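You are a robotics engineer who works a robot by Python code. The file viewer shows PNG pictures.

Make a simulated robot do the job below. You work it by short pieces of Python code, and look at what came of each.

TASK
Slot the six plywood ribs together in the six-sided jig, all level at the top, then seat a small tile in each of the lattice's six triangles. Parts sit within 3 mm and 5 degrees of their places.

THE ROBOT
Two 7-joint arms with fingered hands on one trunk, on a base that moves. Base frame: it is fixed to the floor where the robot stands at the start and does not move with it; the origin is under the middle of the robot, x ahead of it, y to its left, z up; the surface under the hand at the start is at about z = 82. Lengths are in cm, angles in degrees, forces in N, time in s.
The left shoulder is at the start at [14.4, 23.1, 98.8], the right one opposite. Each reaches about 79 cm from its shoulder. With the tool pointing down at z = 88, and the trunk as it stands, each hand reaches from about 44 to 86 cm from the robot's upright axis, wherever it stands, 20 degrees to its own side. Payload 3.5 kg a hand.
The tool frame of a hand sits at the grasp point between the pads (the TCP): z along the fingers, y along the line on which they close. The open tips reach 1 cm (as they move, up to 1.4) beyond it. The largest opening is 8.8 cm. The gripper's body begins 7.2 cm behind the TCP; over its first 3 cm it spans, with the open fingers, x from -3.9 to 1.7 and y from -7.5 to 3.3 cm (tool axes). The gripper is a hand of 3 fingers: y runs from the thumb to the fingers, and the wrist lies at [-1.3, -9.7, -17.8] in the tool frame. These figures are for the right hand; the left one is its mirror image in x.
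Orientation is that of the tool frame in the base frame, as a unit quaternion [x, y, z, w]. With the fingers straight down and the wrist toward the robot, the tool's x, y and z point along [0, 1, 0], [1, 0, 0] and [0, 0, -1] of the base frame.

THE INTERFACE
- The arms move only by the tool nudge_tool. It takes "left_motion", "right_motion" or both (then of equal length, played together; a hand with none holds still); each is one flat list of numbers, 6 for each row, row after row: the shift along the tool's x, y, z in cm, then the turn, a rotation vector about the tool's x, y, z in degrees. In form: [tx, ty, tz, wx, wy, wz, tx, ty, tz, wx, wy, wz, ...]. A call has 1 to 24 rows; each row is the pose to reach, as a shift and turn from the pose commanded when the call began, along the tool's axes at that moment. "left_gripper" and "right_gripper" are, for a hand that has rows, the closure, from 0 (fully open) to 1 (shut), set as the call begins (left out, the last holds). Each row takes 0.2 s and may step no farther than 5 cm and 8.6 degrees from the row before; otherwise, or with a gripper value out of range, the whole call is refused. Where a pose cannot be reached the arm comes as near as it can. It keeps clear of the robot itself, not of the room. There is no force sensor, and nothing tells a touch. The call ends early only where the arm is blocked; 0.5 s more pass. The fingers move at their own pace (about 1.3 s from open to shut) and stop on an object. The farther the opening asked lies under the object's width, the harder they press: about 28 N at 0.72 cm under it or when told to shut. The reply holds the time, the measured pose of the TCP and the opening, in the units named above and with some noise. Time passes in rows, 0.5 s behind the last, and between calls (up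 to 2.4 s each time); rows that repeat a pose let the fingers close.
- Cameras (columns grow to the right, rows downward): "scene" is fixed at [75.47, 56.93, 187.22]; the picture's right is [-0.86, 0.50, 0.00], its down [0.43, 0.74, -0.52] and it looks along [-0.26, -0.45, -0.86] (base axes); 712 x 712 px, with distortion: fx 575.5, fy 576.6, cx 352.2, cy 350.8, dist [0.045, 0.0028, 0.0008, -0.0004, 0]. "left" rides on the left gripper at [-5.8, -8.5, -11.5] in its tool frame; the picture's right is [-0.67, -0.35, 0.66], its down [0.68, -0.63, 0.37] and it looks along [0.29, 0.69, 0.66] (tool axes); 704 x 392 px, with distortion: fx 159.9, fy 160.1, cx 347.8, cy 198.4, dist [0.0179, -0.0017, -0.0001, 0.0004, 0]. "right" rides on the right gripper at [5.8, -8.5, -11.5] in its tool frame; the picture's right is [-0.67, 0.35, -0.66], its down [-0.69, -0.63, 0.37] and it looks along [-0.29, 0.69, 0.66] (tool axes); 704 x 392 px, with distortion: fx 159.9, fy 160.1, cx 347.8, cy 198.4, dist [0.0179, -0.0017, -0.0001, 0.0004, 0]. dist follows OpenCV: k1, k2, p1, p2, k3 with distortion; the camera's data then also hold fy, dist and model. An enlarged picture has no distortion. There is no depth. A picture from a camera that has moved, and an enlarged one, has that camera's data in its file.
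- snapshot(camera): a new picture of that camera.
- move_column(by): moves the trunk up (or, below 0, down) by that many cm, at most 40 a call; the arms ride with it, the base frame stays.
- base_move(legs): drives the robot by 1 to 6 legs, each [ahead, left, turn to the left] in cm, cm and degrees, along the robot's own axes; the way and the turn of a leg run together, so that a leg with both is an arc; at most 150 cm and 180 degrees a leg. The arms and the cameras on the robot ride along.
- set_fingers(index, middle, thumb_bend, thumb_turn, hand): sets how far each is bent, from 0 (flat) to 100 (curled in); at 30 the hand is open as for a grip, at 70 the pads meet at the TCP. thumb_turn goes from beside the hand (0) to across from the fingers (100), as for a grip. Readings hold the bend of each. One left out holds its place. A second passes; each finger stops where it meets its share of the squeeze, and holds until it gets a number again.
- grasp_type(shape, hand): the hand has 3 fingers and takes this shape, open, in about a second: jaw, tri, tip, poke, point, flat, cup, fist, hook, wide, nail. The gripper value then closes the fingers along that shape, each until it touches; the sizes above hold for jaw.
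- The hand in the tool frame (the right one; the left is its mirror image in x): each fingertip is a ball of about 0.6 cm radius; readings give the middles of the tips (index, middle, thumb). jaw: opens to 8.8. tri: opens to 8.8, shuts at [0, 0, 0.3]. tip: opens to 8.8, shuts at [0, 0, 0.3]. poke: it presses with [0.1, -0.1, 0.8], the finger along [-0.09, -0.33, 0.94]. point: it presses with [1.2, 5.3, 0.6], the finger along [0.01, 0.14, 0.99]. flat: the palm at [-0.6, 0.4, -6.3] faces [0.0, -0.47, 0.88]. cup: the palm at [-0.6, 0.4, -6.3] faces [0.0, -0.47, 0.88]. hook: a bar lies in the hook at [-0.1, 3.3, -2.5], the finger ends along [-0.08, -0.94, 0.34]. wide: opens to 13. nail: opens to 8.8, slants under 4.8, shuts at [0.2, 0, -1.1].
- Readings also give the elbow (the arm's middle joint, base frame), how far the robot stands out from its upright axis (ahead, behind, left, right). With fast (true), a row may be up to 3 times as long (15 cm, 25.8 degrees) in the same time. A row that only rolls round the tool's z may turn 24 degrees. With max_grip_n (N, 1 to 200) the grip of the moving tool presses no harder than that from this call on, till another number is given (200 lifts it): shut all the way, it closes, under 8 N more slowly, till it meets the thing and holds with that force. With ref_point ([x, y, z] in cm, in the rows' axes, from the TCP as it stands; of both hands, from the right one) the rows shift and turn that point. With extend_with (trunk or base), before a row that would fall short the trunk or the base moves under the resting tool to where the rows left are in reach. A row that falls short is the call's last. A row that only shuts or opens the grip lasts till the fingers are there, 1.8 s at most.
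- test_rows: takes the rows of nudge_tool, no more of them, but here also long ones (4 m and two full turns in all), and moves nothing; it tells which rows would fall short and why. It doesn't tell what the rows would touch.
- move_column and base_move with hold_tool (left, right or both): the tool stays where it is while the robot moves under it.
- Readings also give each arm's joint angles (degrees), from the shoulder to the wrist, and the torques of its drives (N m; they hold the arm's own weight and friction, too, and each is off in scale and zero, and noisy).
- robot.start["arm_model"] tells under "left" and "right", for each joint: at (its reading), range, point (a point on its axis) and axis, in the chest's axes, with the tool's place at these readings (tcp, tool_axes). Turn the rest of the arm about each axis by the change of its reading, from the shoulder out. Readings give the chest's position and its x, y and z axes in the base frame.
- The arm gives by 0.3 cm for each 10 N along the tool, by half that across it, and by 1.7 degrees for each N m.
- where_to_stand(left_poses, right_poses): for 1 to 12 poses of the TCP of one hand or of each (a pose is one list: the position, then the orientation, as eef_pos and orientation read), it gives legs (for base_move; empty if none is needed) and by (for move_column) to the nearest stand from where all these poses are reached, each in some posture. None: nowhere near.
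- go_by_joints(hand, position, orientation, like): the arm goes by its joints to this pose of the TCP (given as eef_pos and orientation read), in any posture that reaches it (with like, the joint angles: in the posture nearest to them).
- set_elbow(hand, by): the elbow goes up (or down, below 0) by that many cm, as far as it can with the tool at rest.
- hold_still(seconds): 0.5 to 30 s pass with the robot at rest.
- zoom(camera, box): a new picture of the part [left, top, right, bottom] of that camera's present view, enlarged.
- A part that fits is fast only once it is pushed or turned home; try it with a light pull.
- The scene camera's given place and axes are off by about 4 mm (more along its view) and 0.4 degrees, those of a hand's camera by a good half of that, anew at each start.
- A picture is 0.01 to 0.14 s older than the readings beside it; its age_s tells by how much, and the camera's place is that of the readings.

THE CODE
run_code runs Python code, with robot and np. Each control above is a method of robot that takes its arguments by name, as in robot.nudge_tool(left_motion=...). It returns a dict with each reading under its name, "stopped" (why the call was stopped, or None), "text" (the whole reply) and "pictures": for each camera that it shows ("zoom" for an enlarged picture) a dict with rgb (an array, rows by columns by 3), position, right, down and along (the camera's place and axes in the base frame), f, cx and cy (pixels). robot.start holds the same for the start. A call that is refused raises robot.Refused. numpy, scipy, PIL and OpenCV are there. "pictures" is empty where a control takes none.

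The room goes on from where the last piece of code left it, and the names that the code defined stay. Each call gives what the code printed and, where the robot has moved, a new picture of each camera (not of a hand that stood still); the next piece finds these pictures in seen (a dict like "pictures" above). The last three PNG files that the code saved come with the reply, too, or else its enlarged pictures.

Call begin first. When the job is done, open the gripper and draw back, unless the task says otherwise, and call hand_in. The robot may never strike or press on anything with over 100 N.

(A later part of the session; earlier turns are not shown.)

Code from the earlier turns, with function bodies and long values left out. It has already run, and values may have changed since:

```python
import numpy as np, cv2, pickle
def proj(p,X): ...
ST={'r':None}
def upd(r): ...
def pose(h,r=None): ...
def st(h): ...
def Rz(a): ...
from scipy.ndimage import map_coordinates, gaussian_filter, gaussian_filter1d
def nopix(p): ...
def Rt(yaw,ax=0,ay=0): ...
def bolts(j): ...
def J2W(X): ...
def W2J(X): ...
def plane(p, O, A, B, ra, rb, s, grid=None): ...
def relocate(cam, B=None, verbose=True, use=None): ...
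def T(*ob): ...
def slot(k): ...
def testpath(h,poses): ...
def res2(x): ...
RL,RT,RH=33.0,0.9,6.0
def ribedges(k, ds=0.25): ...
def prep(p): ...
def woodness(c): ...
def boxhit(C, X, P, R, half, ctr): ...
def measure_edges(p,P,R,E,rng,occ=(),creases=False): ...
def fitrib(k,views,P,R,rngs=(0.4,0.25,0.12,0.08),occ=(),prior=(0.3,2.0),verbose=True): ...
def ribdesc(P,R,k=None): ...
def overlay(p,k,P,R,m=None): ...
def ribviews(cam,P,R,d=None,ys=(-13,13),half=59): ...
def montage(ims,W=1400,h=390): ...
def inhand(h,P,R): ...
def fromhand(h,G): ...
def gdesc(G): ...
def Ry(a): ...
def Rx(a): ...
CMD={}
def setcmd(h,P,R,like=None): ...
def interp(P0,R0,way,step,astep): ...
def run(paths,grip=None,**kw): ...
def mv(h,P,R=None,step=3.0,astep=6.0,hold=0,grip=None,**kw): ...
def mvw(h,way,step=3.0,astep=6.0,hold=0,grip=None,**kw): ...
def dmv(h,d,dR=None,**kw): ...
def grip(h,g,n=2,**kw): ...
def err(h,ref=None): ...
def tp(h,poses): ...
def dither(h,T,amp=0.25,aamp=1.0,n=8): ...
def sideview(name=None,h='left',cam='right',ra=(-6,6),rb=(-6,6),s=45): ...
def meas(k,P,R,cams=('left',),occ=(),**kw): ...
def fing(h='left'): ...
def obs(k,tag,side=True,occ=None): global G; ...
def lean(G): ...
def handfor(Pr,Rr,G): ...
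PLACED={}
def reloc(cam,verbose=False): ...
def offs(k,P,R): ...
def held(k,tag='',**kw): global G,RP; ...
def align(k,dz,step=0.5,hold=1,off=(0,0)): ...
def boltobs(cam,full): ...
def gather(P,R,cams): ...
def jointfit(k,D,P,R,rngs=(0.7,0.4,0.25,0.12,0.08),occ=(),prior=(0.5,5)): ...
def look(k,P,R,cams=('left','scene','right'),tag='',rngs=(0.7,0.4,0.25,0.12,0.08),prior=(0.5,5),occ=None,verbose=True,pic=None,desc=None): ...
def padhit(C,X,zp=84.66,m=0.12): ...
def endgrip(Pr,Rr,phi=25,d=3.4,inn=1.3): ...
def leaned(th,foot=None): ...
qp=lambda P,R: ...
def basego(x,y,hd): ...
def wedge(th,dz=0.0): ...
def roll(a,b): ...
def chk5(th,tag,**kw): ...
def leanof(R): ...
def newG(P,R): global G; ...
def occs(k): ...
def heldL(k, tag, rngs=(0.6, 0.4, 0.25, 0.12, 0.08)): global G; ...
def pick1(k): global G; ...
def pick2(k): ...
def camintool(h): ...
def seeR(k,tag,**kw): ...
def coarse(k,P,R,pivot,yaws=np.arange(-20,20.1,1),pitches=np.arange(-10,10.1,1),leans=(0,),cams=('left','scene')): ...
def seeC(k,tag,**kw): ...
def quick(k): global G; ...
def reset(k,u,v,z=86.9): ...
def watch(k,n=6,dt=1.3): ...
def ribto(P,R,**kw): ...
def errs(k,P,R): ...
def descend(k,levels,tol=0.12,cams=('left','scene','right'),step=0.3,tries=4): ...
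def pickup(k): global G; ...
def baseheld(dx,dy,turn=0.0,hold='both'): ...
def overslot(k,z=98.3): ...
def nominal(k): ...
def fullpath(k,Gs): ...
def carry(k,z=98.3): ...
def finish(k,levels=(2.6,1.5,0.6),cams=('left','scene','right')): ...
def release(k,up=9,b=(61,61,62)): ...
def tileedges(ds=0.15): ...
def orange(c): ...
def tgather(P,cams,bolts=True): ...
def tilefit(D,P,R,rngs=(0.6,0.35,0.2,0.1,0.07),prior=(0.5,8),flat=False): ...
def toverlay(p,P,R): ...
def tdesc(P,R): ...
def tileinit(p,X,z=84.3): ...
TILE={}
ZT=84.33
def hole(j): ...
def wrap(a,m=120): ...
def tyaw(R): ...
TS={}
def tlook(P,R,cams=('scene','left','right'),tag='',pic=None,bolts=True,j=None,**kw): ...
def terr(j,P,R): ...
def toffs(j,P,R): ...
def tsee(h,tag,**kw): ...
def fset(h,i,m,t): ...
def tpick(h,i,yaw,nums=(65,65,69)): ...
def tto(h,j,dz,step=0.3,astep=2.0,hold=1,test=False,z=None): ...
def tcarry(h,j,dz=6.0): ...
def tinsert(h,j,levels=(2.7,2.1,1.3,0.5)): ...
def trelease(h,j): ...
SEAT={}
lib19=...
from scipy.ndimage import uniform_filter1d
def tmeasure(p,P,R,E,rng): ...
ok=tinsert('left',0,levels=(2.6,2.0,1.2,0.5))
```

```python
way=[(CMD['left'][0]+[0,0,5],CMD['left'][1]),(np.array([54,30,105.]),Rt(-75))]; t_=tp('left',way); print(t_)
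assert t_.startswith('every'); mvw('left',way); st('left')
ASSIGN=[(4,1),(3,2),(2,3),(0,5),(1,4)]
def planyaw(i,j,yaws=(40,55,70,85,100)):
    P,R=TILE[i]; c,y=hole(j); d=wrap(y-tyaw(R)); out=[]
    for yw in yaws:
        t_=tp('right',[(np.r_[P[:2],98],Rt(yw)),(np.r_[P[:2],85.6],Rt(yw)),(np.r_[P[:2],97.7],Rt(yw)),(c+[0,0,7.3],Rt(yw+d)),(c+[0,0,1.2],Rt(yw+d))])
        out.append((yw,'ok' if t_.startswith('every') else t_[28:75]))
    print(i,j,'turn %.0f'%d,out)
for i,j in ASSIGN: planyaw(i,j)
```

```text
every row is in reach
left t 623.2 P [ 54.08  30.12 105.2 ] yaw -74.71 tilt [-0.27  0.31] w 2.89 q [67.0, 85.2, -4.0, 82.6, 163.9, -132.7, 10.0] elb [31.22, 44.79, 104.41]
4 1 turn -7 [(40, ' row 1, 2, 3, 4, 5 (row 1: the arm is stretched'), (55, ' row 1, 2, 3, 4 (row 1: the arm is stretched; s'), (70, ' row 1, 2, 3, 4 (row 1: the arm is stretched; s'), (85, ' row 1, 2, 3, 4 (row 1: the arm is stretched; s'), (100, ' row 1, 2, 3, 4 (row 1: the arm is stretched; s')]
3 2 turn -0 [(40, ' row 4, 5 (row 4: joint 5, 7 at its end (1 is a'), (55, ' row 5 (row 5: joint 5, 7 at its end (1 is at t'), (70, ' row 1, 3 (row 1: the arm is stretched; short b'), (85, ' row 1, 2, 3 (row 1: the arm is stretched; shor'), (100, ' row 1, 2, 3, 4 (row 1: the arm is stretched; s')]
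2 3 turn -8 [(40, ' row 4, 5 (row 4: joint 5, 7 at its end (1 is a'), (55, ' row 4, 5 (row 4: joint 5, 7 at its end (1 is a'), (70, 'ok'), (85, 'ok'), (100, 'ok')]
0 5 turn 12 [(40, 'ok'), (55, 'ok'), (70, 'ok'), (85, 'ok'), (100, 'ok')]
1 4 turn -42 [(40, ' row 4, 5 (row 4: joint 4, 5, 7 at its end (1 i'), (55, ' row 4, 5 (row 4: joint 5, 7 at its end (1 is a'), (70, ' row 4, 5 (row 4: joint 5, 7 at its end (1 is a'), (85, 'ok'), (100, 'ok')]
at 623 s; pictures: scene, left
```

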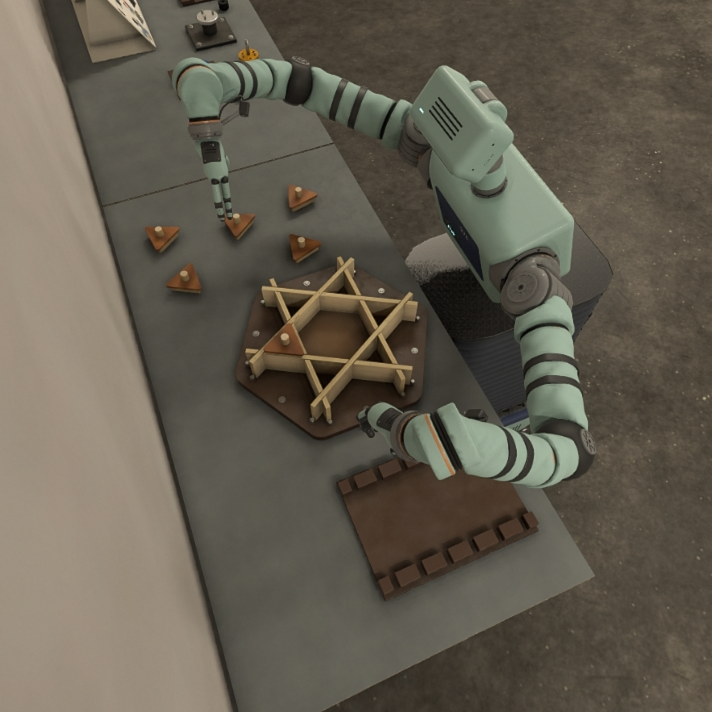

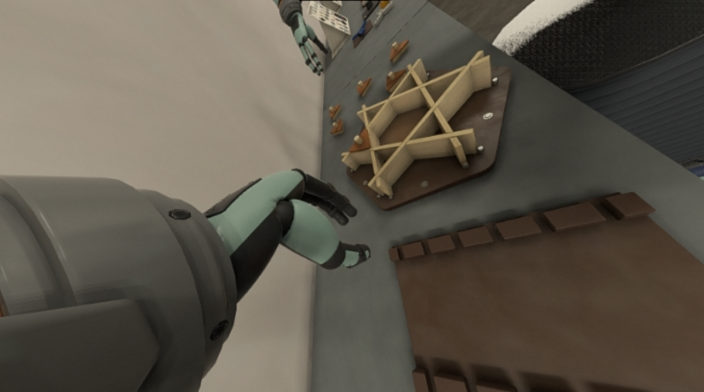

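```python
ok=tpick('right',2,85); print(ok); st('right')
if ok: tcarry('right',3); print(TS['G'][0])
```

```text
table t 627.3 P [ 49.35 -41.98  84.33] yaw 60.46 tilt [-0. -0.] s:125/0b r:116/0b inl 1.00 rms 0.34 bias -0.023
  w 0.53 [[0.56, 1.19, 0.51], [-0.99, 1.38, 0.43], [0.06, -0.77, 0.11]] [64.0, 63.0, 65.0, 100.0]
closed t 631.8 P [ 49.71 -42.02  84.48] yaw 65.30 tilt [-2.44  0.56] s:113/0b l:63/0b r:89/0b inl 1.00 rms 0.28 bias -0.022
  w 0.49 [[0.56, 1.19, 0.51], [-1.01, 1.39, 0.39], [0.06, -0.77, 0.11]] [64.0, 62.0, 65.0, 100.0]
up 1 t 633.8 P [ 49.7  -41.94  85.5 ] yaw 68.42 tilt [-5.73  4.58] s:111/0b l:73/0b r:89/0b inl 1.00 rms 0.24 bias -0.029
in hand [-0.496  0.178  1.127]
True
right t 633.8 P [ 49.08 -42.05  86.63] yaw 84.96 tilt [0.01 0.11] w 0.49 q [78.7, 81.1, -54.3, 81.0, -82.7, 99.2, 73.8] elb [20.64, -54.33, 103.5]
right t 643.0 P [35.14  0.85 97.26] yaw 69.42 tilt [-6.03 -3.68] w 0.48 q [92.1, 23.7, -34.7, 128.9, -148.1, 116.5, 173.1] elb [37.15, -31.82, 96.59]
  w 0.48 [[0.56, 1.19, 0.51], [-1.01, 1.39, 0.39], [0.06, -0.77, 0.11]] [65.0, 62.0, 65.0, 100.0]
over t 643.0 cap [0.18 0.17 5.82] foot [0.15 0.17] yaw 0.83 tilt [0.11 0.93] s:105/0b l:95/3b r:87/2b inl 1.00 rms 0.39 bias -0.026
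[-0.593  0.382  1.333]
at 643 s; pictures: scene, right, a.png
```

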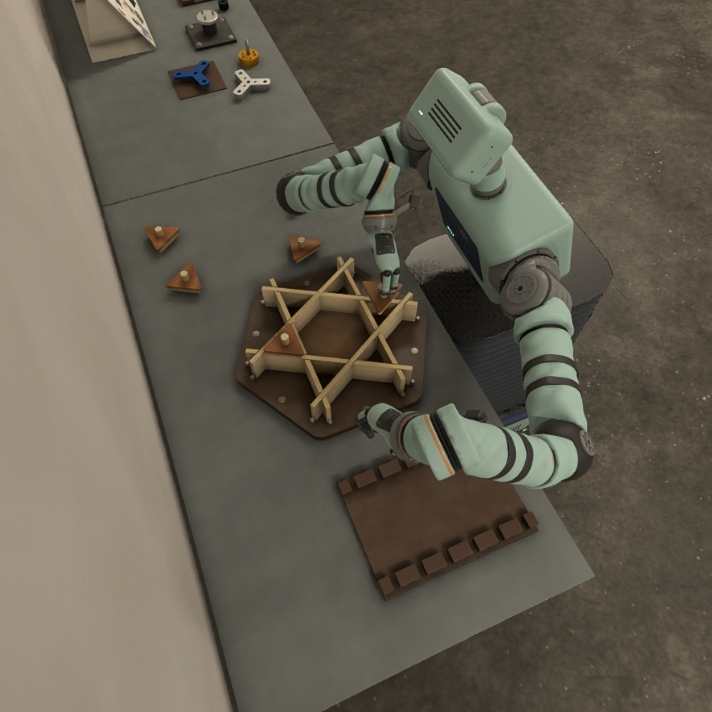

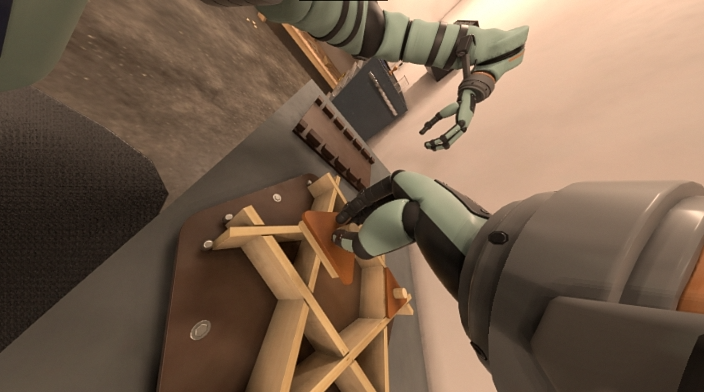

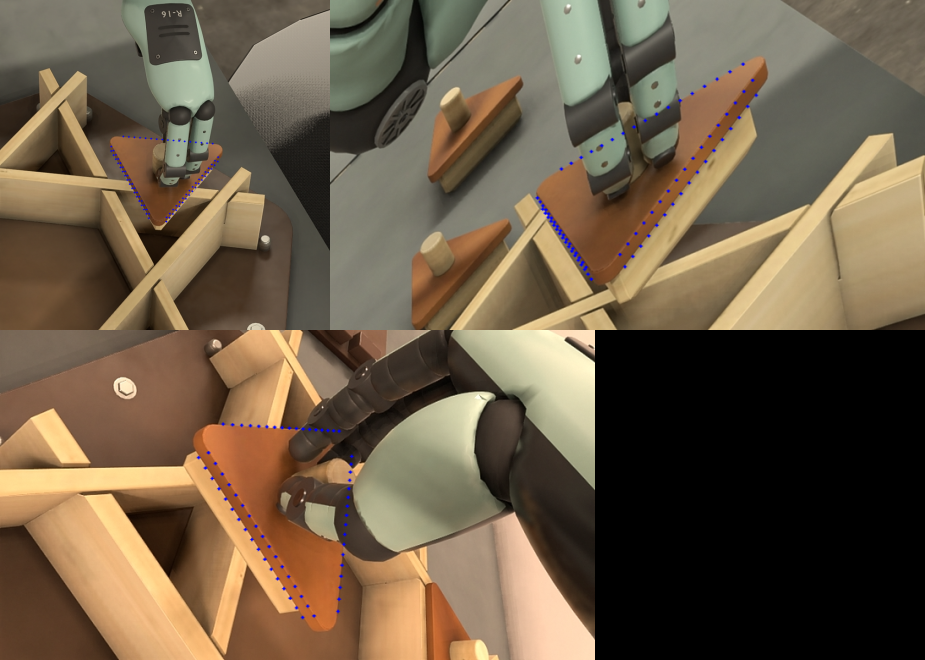

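```python
import inspect
import dis
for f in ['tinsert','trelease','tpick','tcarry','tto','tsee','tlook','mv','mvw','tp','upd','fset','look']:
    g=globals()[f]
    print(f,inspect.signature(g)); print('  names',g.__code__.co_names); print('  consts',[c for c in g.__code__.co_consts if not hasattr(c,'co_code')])
print(TS.keys(), SEAT)
r=robot.snapshot(camera='scene')
from PIL import Image
Image.fromarray(r['pictures']['scene']['rgb']).save('/tmp/s.png')
```

```text
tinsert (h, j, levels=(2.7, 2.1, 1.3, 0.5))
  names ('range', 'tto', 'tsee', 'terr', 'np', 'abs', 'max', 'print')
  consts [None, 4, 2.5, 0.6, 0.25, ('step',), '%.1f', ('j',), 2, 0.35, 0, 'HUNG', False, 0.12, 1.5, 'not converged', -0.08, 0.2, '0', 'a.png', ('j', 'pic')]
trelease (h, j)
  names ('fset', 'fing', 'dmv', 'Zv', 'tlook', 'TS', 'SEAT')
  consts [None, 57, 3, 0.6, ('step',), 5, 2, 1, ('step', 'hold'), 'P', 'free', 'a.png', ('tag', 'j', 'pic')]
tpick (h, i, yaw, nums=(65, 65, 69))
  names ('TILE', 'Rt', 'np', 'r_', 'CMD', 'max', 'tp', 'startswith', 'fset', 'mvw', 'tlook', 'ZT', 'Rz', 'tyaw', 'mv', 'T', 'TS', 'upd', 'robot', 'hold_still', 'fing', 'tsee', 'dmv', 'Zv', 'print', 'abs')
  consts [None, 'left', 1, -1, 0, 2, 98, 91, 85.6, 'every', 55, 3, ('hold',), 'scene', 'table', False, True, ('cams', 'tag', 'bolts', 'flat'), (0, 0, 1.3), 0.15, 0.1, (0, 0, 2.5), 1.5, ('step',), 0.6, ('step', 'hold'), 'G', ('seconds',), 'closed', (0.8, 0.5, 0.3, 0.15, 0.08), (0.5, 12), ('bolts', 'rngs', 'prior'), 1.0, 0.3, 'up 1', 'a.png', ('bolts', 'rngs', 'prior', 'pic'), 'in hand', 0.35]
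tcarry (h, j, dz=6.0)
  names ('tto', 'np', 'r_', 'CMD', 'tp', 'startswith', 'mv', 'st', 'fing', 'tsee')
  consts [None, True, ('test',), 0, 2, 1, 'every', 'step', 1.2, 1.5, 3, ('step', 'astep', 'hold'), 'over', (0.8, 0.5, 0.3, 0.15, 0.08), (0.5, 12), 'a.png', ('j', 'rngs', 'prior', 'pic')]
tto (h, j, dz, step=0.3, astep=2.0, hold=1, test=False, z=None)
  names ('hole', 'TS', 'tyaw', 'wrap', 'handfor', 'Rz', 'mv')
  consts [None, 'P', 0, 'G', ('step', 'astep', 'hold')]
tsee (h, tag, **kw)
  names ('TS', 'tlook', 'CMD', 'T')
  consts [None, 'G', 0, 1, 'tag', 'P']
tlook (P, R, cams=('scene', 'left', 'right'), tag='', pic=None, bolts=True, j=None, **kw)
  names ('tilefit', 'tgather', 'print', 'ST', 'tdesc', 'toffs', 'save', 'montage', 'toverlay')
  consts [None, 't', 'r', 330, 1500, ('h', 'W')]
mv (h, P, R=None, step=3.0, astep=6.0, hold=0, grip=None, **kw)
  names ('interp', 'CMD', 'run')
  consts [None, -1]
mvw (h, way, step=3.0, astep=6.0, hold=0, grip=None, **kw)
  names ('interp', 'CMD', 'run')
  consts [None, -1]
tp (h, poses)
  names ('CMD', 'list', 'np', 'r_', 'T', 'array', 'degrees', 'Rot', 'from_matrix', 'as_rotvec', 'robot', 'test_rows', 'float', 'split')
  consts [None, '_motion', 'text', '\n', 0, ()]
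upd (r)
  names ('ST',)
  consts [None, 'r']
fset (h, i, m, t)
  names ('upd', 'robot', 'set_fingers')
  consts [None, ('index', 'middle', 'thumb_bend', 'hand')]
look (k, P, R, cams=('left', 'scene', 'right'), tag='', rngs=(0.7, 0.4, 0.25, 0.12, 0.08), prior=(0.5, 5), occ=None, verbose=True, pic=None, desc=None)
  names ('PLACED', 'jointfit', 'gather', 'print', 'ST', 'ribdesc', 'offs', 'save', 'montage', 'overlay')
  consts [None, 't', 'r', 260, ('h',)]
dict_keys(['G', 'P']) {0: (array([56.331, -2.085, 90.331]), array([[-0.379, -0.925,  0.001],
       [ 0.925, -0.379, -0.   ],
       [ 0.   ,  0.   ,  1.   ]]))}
at 643 s; pictures: s.png
```

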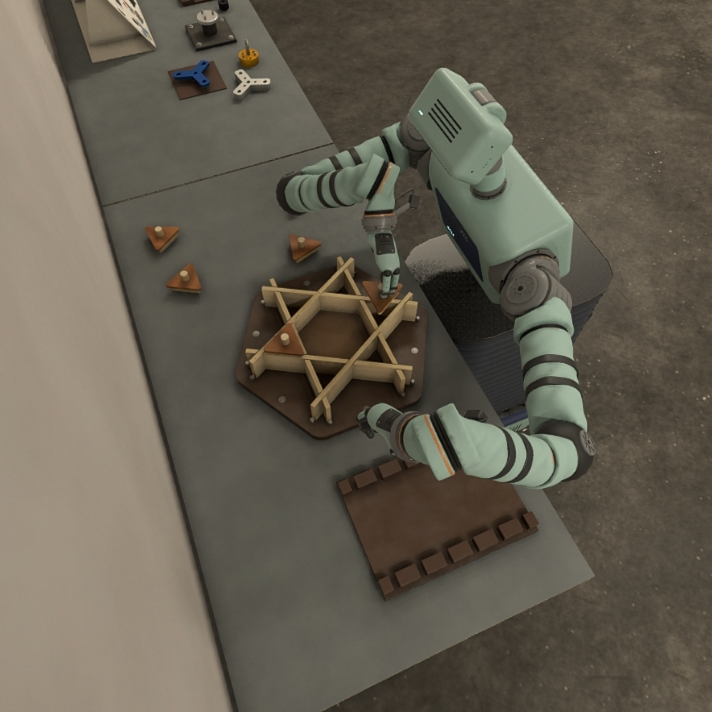

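```python
r=upd(robot.move_column(by=10,hold_tool='both')); print(r['stopped'])
r=upd(robot.hold_still(seconds=1.0))
for k in ['right_eef_pos','right_orientation','right_joint angles','right_elbow','left_eef_pos','left_elbow','chest position','trunk travel left (down, up)','right_width']: print(k,r[k])
for h in ('left','right'): CMD[h]=pose(h)
tsee('right','x',j=3,pic='a.png')
print(tp('right',[tto('right',3,0,test=True)]))
```

```text
None
right_eef_pos [35.14, 0.86, 97.26]
right_orientation [0.18, 0.982, 0.046, 0.041]
right_joint angles [92.1, 23.7, -34.7, 129.0, -148.0, 116.4, 173.1]
right_elbow [37.15, -31.82, 96.59]
left_eef_pos [54.1, 30.18, 105.14]
left_elbow [31.33, 44.77, 104.2]
chest position [5.69, -2.63, 101.84]
trunk travel left (down, up) [-10.9, 34.6]
right_width 0.48
x t 644.4 cap [0.18 0.16 5.85] foot [0.14 0.17] yaw 0.84 tilt [0.18 0.97] s:106/0b l:93/3b r:85/2b inl 1.00 rms 0.31 bias -0.026
every row is in reach
at 644 s; pictures: scene, a.png
```

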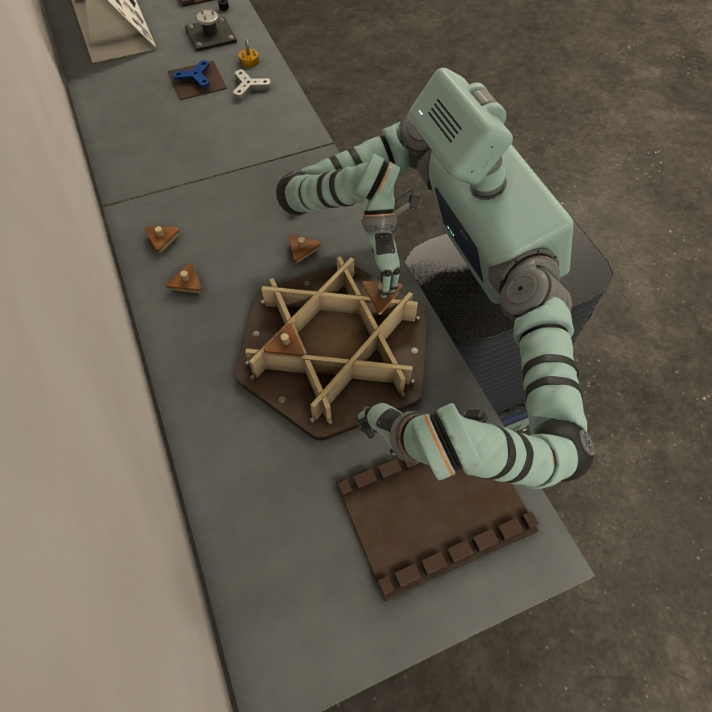

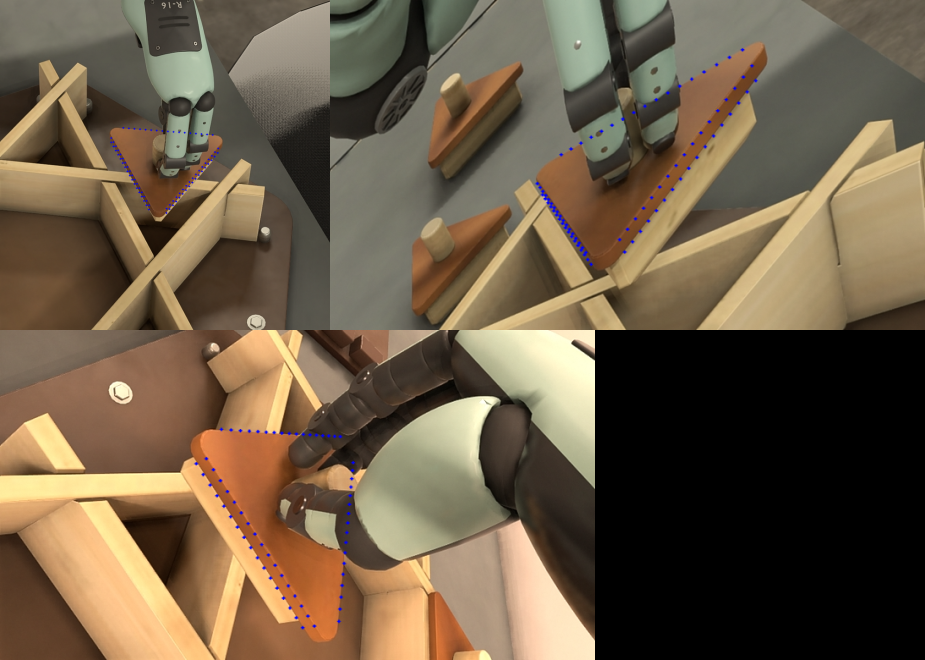

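```python
def show():
    r=ST['r']
    for k in ['right_eef_pos','right_joint angles','right_elbow','left_eef_pos','left_elbow','chest position','robot x, y, heading','trunk travel left (down, up)','right_width']: print(' ',k,r[k])
r=upd(robot.base_move(legs=[[-6,0,0]],hold_tool='both')); print(r['stopped'],r['text'][:400])
upd(robot.hold_still(seconds=1.0)); show()
for h in ('left','right'): CMD[h]=pose(h)
```

```text
None t: 646.4
left_eef_pos: [54.28, 30.08, 104.88]
left_orientation: [0.991, 0.134, 0.002, -0.001]
left_width: 2.89
left_shape: fingers
left_bend: [56.0, 56.0, 56.0, 100.0]
left_fingertips: [[-0.53, 2.27, 0.38], [0.96, 2.13, 0.28], [0.31, -2.16, 0.18]]
left_joint angles: [83.8, 76.3, -15.3, 67.3, 158.6, -139.5, 8.9]
left_joint torques: [10.62, 7.03, 5.3, 1.79, 0.32, 0.39, -0.02]
left_elbow: [30.34, 41.
  right_eef_pos [35.09, 0.7, 97.28]
  right_joint angles [90.6, 25.9, -33.6, 119.3, -145.3, 111.6, 164.2]
  right_elbow [31.13, -32.18, 96.2]
  left_eef_pos [54.05, 30.22, 105.05]
  left_elbow [30.34, 41.97, 105.16]
  chest position [-0.27, -1.88, 101.89]
  robot x, y, heading [-6.58, -0.84, -8.1]
  trunk travel left (down, up) [-10.9, 34.6]
  right_width 0.48
at 647 s; pictures: scene
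```

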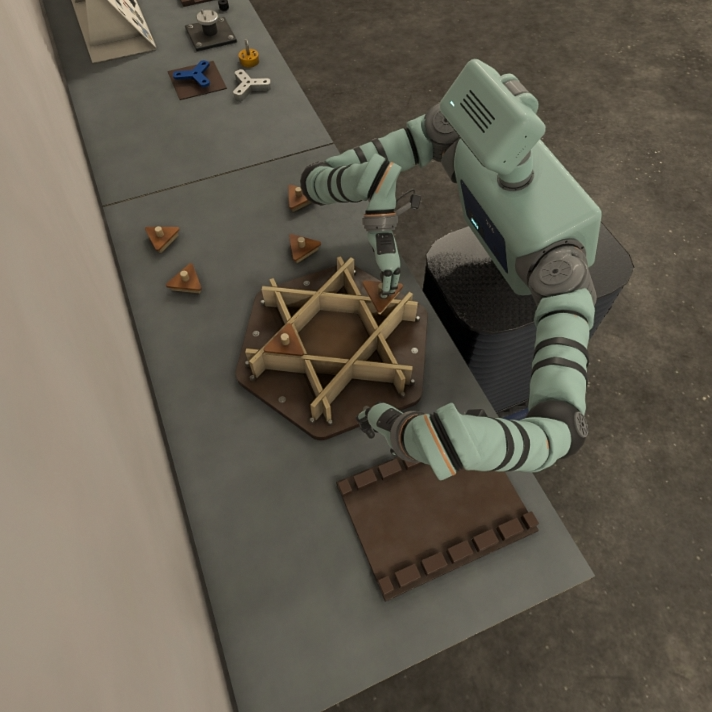

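```python
r=upd(robot.set_elbow(hand='right',by=8)); print(r['stopped'],[l for l in r['text'].split('\n') if ':' not in l[:28]])
upd(robot.hold_still(seconds=0.5)); show()
```

```text
None ['right hand out of reach, approached as far as the arm can: row 1', 'trunk travel left (down, up): [-10.9, 34.6]']
  right_eef_pos [35.09, 0.7, 97.28]
  right_joint angles [95.9, 33.3, -40.7, 119.6, -134.5, 98.9, 173.0]
  right_elbow [31.11, -34.65, 100.0]
  left_eef_pos [54.05, 30.21, 105.04]
  left_elbow [30.34, 41.97, 105.16]
  chest position [-0.27, -1.88, 101.9]
  robot x, y, heading [-6.58, -0.84, -8.1]
  trunk travel left (down, up) [-10.9, 34.6]
  right_width 0.48
at 649 s; pictures: scene
```

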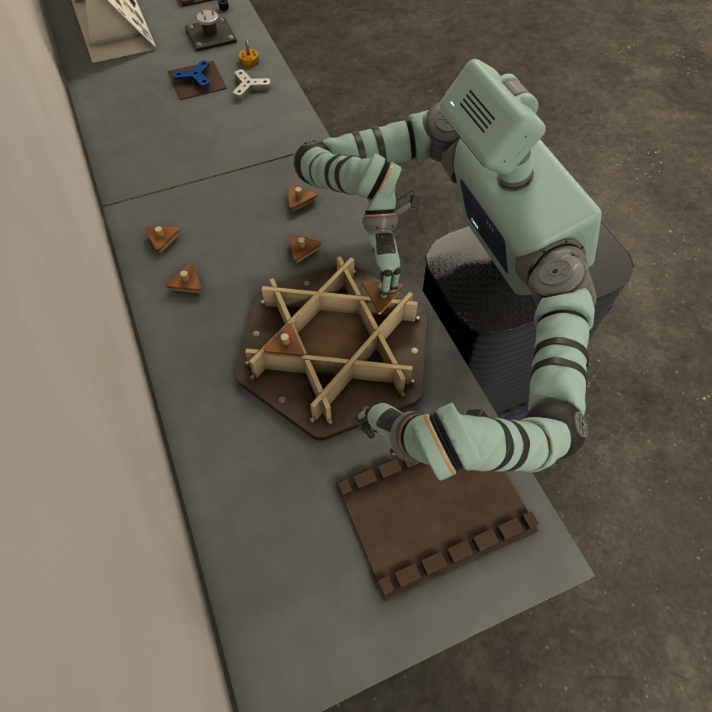

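```python
for h in ('left','right'): CMD[h]=pose(h)
tsee('right','x',j=3)
print(tp('right',[tto('right',3,0,test=True)]))
tto('right',3,3.4,step=0.6); show()
tsee('right','3.4',j=3,pic='a.png')
```

```text
x t 648.8 cap [0.13 0.13 5.85] foot [0.1  0.13] yaw 0.28 tilt [0.04 0.91] s:107/0b l:94/3b r:87/2b inl 1.00 rms 0.35 bias -0.026
every row is in reach
  right_eef_pos [35.01, 0.8, 94.91]
  right_joint angles [92.0, 32.6, -42.1, 122.1, -138.9, 98.5, 173.4]
  right_elbow [30.52, -35.04, 97.61]
  left_eef_pos [54.05, 30.22, 105.04]
  left_elbow [30.34, 41.97, 105.16]
  chest position [-0.29, -1.88, 101.94]
  robot x, y, heading [-6.58, -0.84, -8.1]
  trunk travel left (down, up) [-10.9, 34.6]
  right_width 0.49
3.4 t 650.4 cap [0.02 0.07 3.35] foot [0.01 0.07] yaw -0.17 tilt [0.03 0.28] s:106/0b l:96/3b r:89/2b inl 1.00 rms 0.62 bias -0.025
at 650 s; pictures: scene, right, a.png
```

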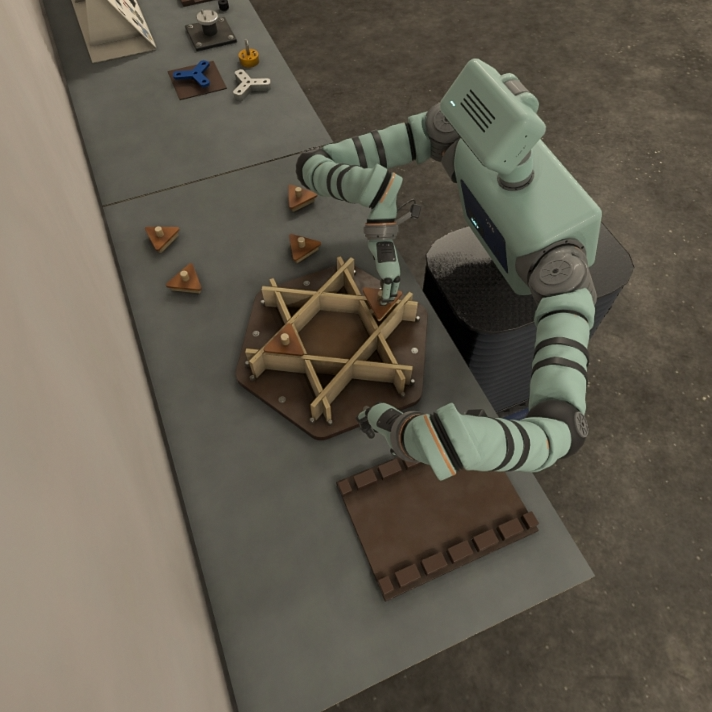

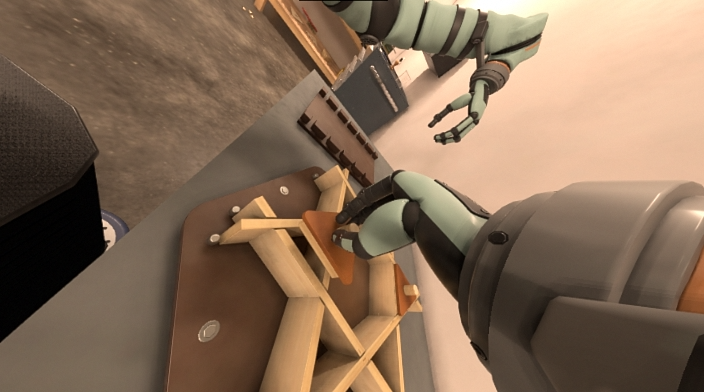

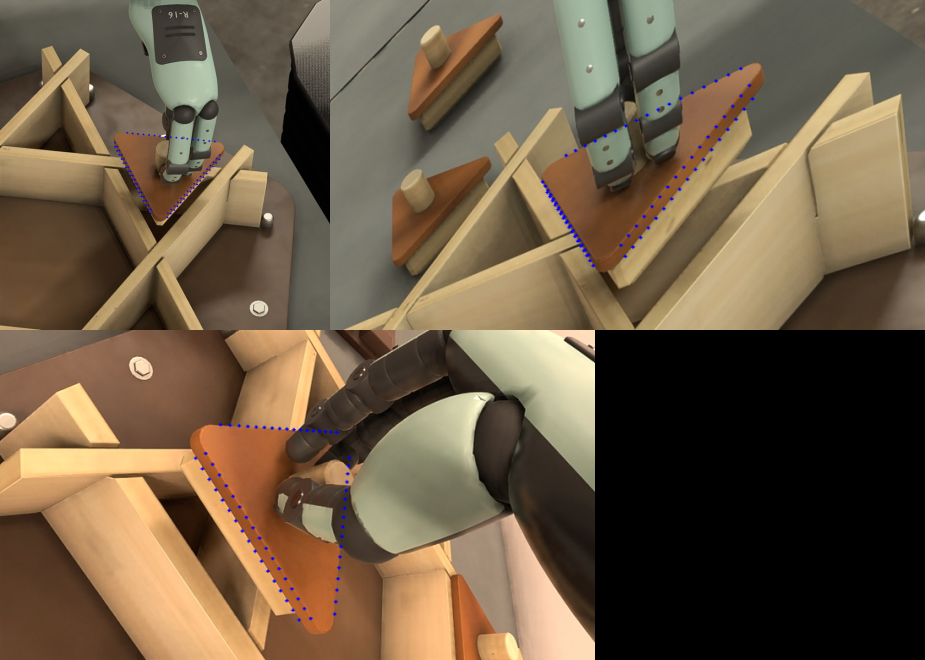

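```python
ok=tinsert('right',3,levels=(2.6,2.0,1.2,0.5)); print(ok); show()
```

```text
2.6 t 651.4 cap [ 0.01 -0.09  2.55] foot [ 0.01 -0.09] yaw 0.24 tilt [ 0.1  -0.02] s:106/0b l:93/3b r:88/2b inl 0.98 rms 0.62 bias -0.029
2.0 t 653.0 cap [ 0.02 -0.01  2.01] foot [ 0.01 -0.01] yaw 0.04 tilt [0.06 0.33] s:86/0b l:96/3b r:89/2b inl 1.00 rms 0.44 bias -0.021
1.2 t 654.0 cap [-0.04 -0.03  1.34] foot [-0.03 -0.04] yaw -0.15 tilt [-0.21 -0.12] s:106/0b l:94/3b r:88/2b inl 0.98 rms 0.83 bias -0.012
0.5 t 655.5 cap [-0.09 -0.06  0.36] foot [-0.08 -0.08] yaw 0.22 tilt [-0.35 -0.31] s:104/0b l:70/3b r:87/2b inl 1.00 rms 0.53 bias -0.030
0 t 656.6 cap [0.07 0.05 0.03] foot [0.07 0.05] yaw -0.04 tilt [-0.05 -0.02] s:108/0b l:72/3b r:88/2b inl 1.00 rms 0.30 bias -0.020
True
  right_eef_pos [35.13, 0.68, 91.45]
  right_joint angles [86.7, 31.8, -43.8, 124.0, -143.5, 96.9, 173.0]
  right_elbow [29.83, -35.57, 94.84]
  left_eef_pos [54.04, 30.22, 105.05]
  left_elbow [30.34, 41.97, 105.16]
  chest position [-0.27, -1.89, 101.85]
  robot x, y, heading [-6.58, -0.84, -8.1]
  trunk travel left (down, up) [-10.9, 34.6]
  right_width 0.49
at 657 s; pictures: scene, right, a.png
```

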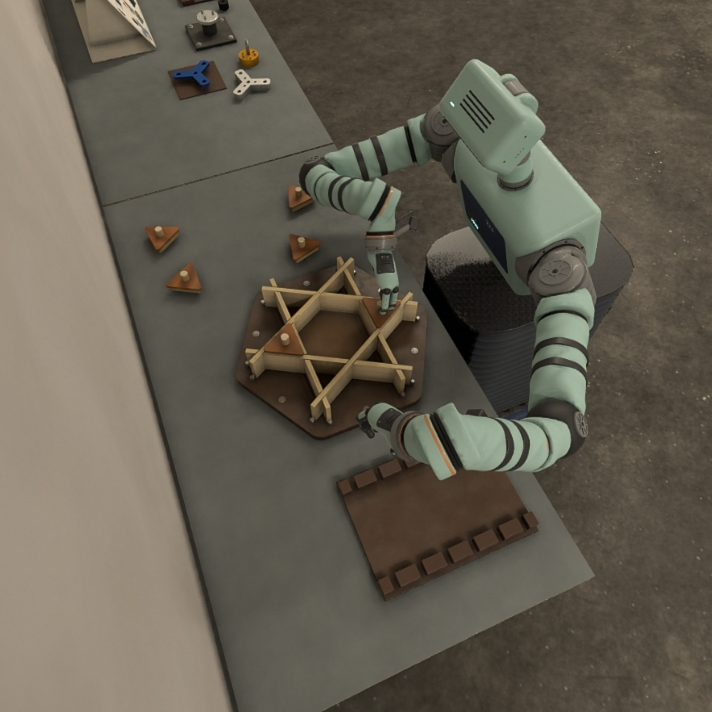

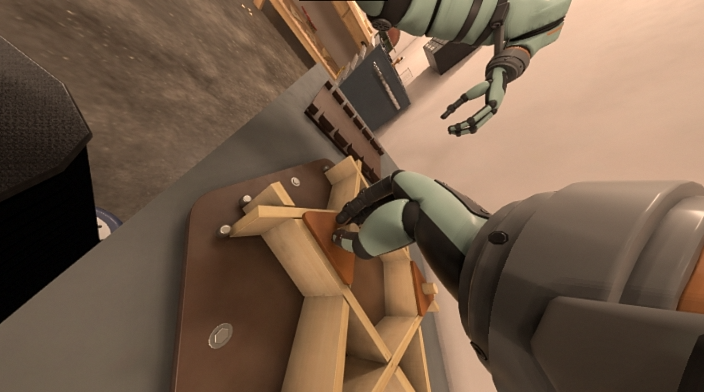

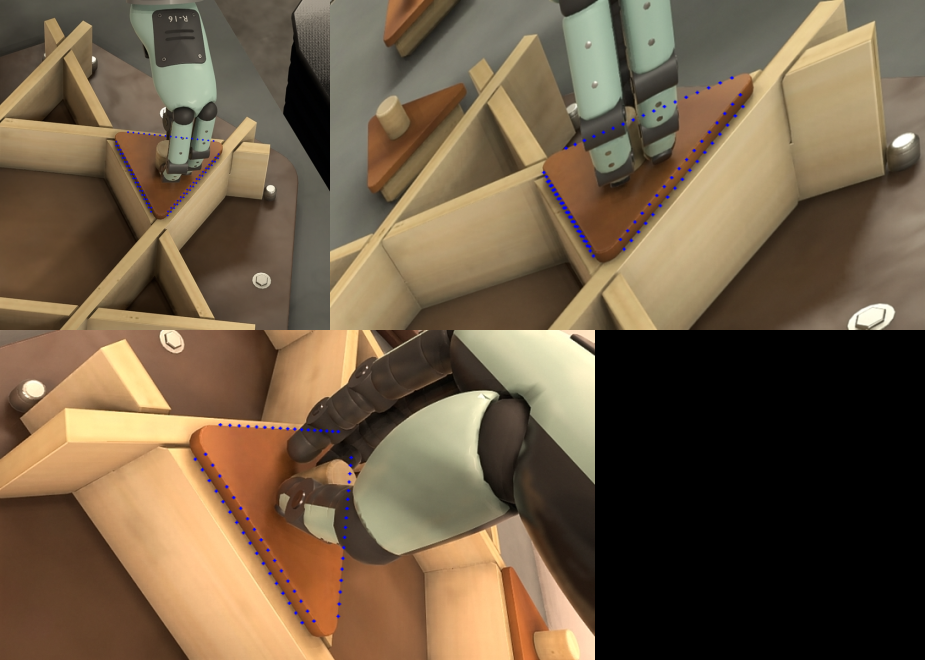

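```python
trelease('right',3); show()
```

```text
w 2.97 [[0.51, 2.07, 0.38], [-0.91, 2.1, 0.25], [-0.38, -2.4, 0.12]] [56.0, 56.0, 54.0, 100.0]
free t 660.3 cap [0.09 0.12 0.05] foot [0.11 0.12] yaw 0.07 tilt [ 0.13 -0.36] s:134/0b l:72/3b r:135/2b inl 1.00 rms 0.34 bias -0.013
  right_eef_pos [34.83, 0.81, 99.38]
  right_joint angles [97.5, 31.8, -37.5, 119.1, -136.1, 103.5, 171.6]
  right_elbow [31.41, -33.68, 100.28]
  left_eef_pos [54.04, 30.23, 105.04]
  left_elbow [30.34, 41.97, 105.16]
  chest position [-0.27, -1.87, 101.85]
  robot x, y, heading [-6.58, -0.84, -8.1]
  trunk travel left (down, up) [-10.9, 34.6]
  right_width 2.88
at 660 s; pictures: scene, right, a.png
```

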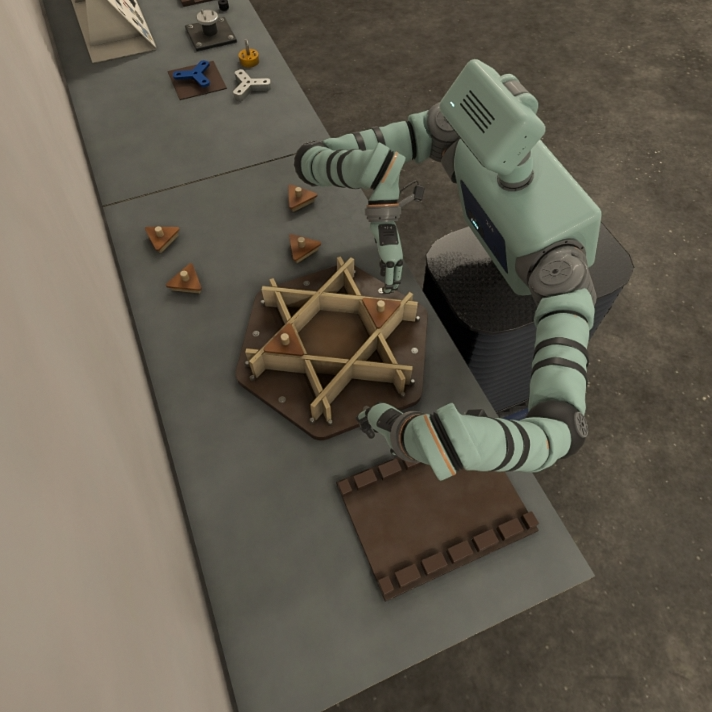

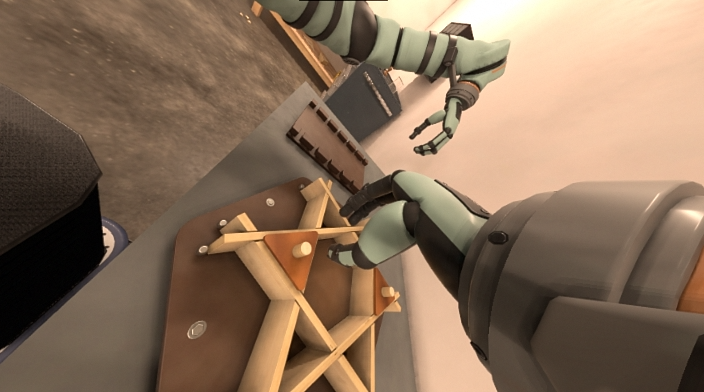

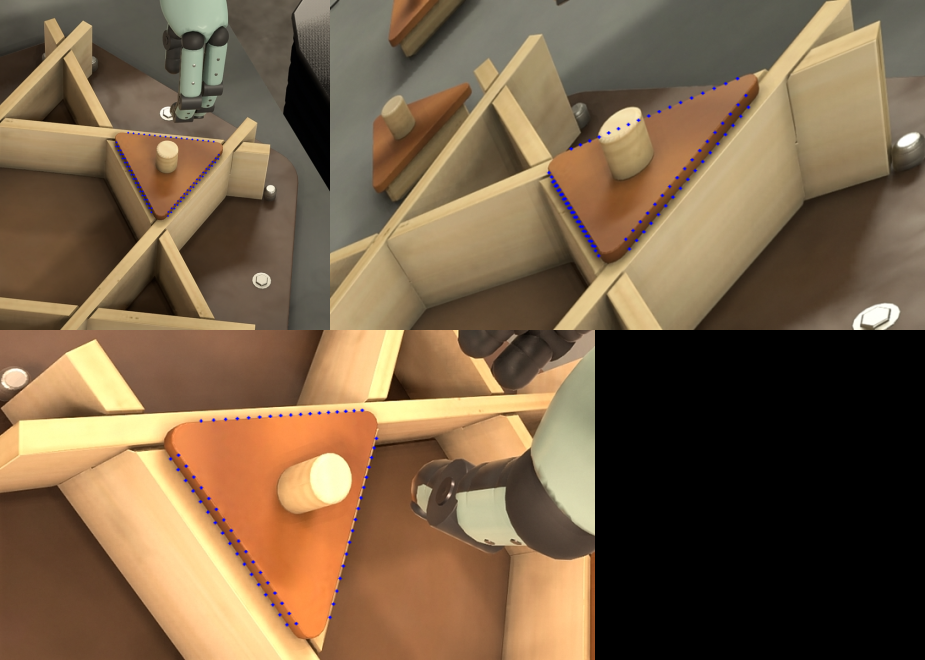

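```python
mv('right',np.array([42,-12,102.]),Rt(85),step=2.5)
r=upd(robot.move_column(by=10,hold_tool='both')); print(r['stopped']); upd(robot.hold_still(seconds=0.8))
for h in ('left','right'): CMD[h]=pose(h)
show()
for i,j in [(1,4),(0,5),(0,4),(1,5),(0,2),(1,2)]: planyaw(i,j,yaws=(55,70,85,100,115,130))
```

```text
None
  right_eef_pos [41.61, -12.06, 101.92]
  right_joint angles [77.3, 41.6, -40.2, 92.5, -113.1, 99.3, 119.0]
  right_elbow [23.11, -40.61, 108.26]
  left_eef_pos [54.19, 30.27, 104.96]
  left_elbow [27.0, 40.31, 108.98]
  chest position [-4.74, -1.12, 112.91]
  robot x, y, heading [-6.58, -0.84, -8.1]
  trunk travel left (down, up) [-20.9, 24.6]
  right_width 2.88
1 4 turn -42 [(55, ' row 4, 5 (row 4: joint 5, 7 at its end (1 is a'), (70, ' row 4, 5 (row 4: joint 5, 7 at its end (1 is a'), (85, 'ok'), (100, 'ok'), (115, 'ok'), (130, 'ok')]
0 5 turn 12 [(55, 'ok'), (70, 'ok'), (85, 'ok'), (100, 'ok'), (115, ' row 4, 5 (row 4: the arm is stretched; short b'), (130, ' row 4, 5 (row 4: the arm is stretched; short b')]
0 4 turn -48 [(55, ' row 4, 5 (row 4: joint 5, 7 at its end (1 is a'), (70, ' row 4, 5 (row 4: joint 5, 7 at its end (1 is a'), (85, 'ok'), (100, 'ok'), (115, 'ok'), (130, 'ok')]
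1 5 turn 18 [(55, 'ok'), (70, 'ok'), (85, 'ok'), (100, 'ok'), (115, ' row 4, 5 (row 4: the arm is stretched; short b'), (130, ' row 4, 5 (row 4: the arm is stretched; short b')]
0 2 turn -48 [(55, " row 4 (row 4: the arm would meet the robot's b"), (70, " row 4, 5 (row 4: the arm would meet the robot'"), (85, ' row 4, 5 (row 4: joint 5, 7 at its end (1 is a'), (100, 'ok'), (115, 'ok'), (130, 'ok')]
1 2 turn -42 [(55, ' row 4, 5 (row 4: joint 5, 7 at its end (1 is a'), (70, " row 4, 5 (row 4: the arm would meet the robot'"), (85, ' row 4, 5 (row 4: joint 5, 7 at its end (1 is a'), (100, 'ok'), (115, 'ok'), (130, 'ok')]
at 665 s; pictures: scene, right
```

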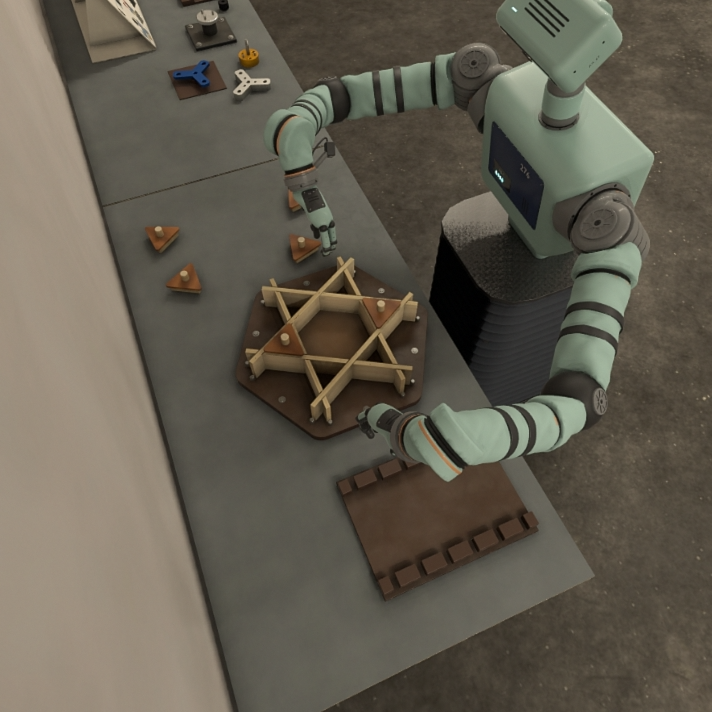

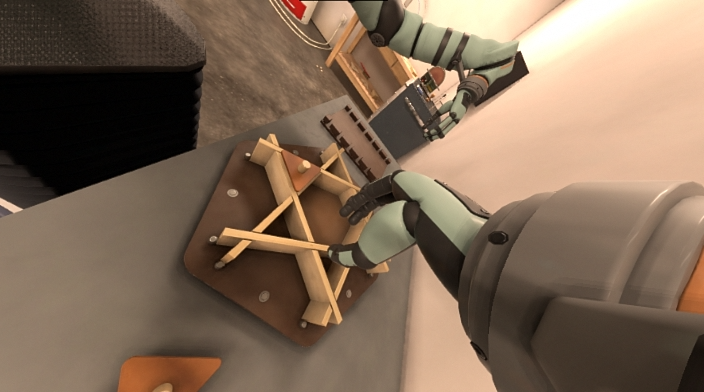

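```python
planyaw(0,1,yaws=(40,55,70,85))
ok=tpick('right',1,115); print(ok); show()
```

```text
0 1 turn 12 [(40, 'ok'), (55, 'ok'), (70, ' row 4, 5 (row 4: the arm is stretched; short b'), (85, ' row 4, 5 (row 4: the arm is stretched; short b')]
table t 670.3 P [ 32.43 -42.31  84.33] yaw 34.24 tilt [-0. -0.] s:125/0b r:118/0b inl 1.00 rms 0.34 bias -0.030
  w 0.78 [[0.46, 1.34, 0.33], [-0.99, 1.09, 0.32], [-0.07, -0.85, 0.3]] [64.0, 66.0, 68.0, 100.0]
closed t 674.7 P [ 32.27 -42.15  84.29] yaw 32.44 tilt [1.2  0.03] s:98/0b l:98/0b r:98/0b inl 0.98 rms 0.66 bias -0.006
  w 0.78 [[0.46, 1.34, 0.33], [-0.99, 1.09, 0.32], [-0.07, -0.85, 0.3]] [64.0, 66.0, 68.0, 100.0]
up 1 t 677.0 P [ 32.31 -42.04  85.43] yaw 32.26 tilt [0.9  0.48] s:98/0b l:91/0b r:101/0b inl 0.97 rms 0.63 bias -0.009
in hand [-0.154  0.39   1.203]
True
  right_eef_pos [32.48, -42.67, 86.63]
  right_joint angles [54.3, 73.1, -48.7, 81.5, -98.8, 113.6, 36.6]
  right_elbow [9.17, -53.07, 108.68]
  left_eef_pos [54.29, 30.02, 105.1]
  left_elbow [27.12, 40.45, 109.3]
  chest position [-4.72, -1.25, 113.07]
  robot x, y, heading [-6.58, -0.84, -8.1]
  trunk travel left (down, up) [-20.9, 24.6]
  right_width 0.78
at 677 s; pictures: scene, right, a.png
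```

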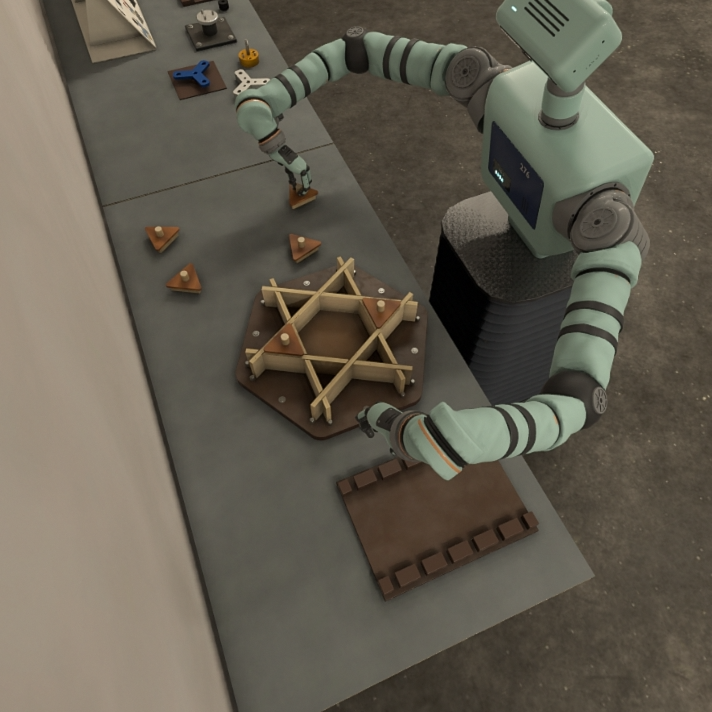

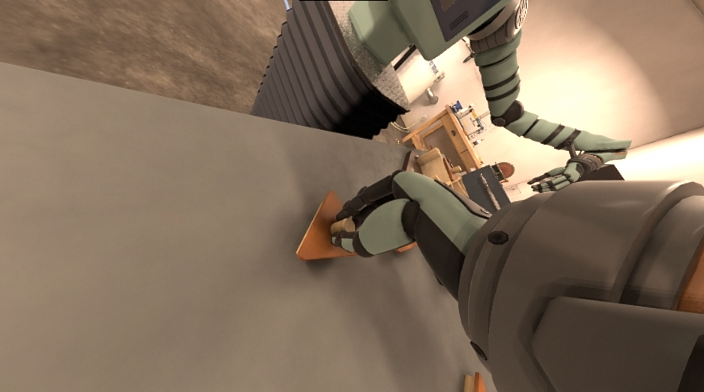

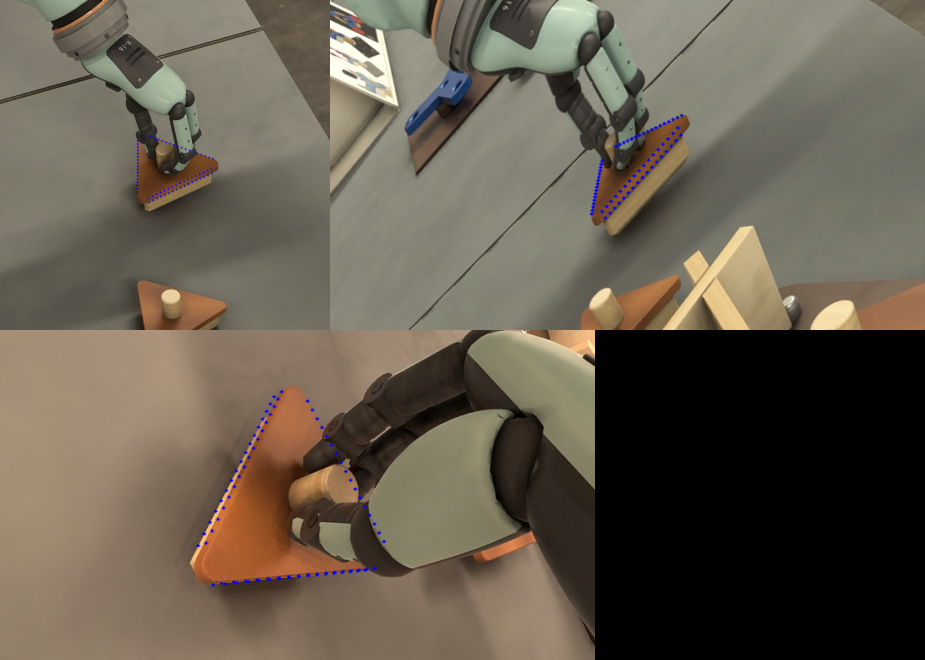

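```python
tcarry('right',2,dz=6.5); show()
print(tp('right',[tto('right',2,0,test=True)]))
```

```text
right t 688.1 P [41.96  8.54 97.83] yaw 75.06 tilt [1.3  0.18] w 0.78 q [86.2, 11.8, -49.8, 77.4, -131.2, 87.9, 146.1] elb [27.49, -24.53, 107.58]
  w 0.78 [[0.46, 1.34, 0.33], [-0.94, 1.03, 0.29], [-0.07, -0.85, 0.3]] [64.0, 66.0, 68.0, 100.0]
over t 688.1 cap [0.08 0.1  6.3 ] foot [0.06 0.04] yaw -0.88 tilt [-1.42  0.53] s:81/0b l:62/3b r:100/1b inl 1.00 rms 0.42 bias -0.025
  right_eef_pos [41.96, 8.54, 97.83]
  right_joint angles [86.2, 11.8, -49.8, 77.4, -131.2, 87.9, 146.1]
  right_elbow [27.49, -24.53, 107.58]
  left_eef_pos [54.14, 30.22, 105.12]
  left_elbow [27.04, 40.59, 109.07]
  chest position [-4.84, -1.19, 113.09]
  robot x, y, heading [-6.58, -0.84, -8.1]
  trunk travel left (down, up) [-20.9, 24.6]
  right_width 0.78
every row is in reach
at 688 s; pictures: scene, right, a.png
```

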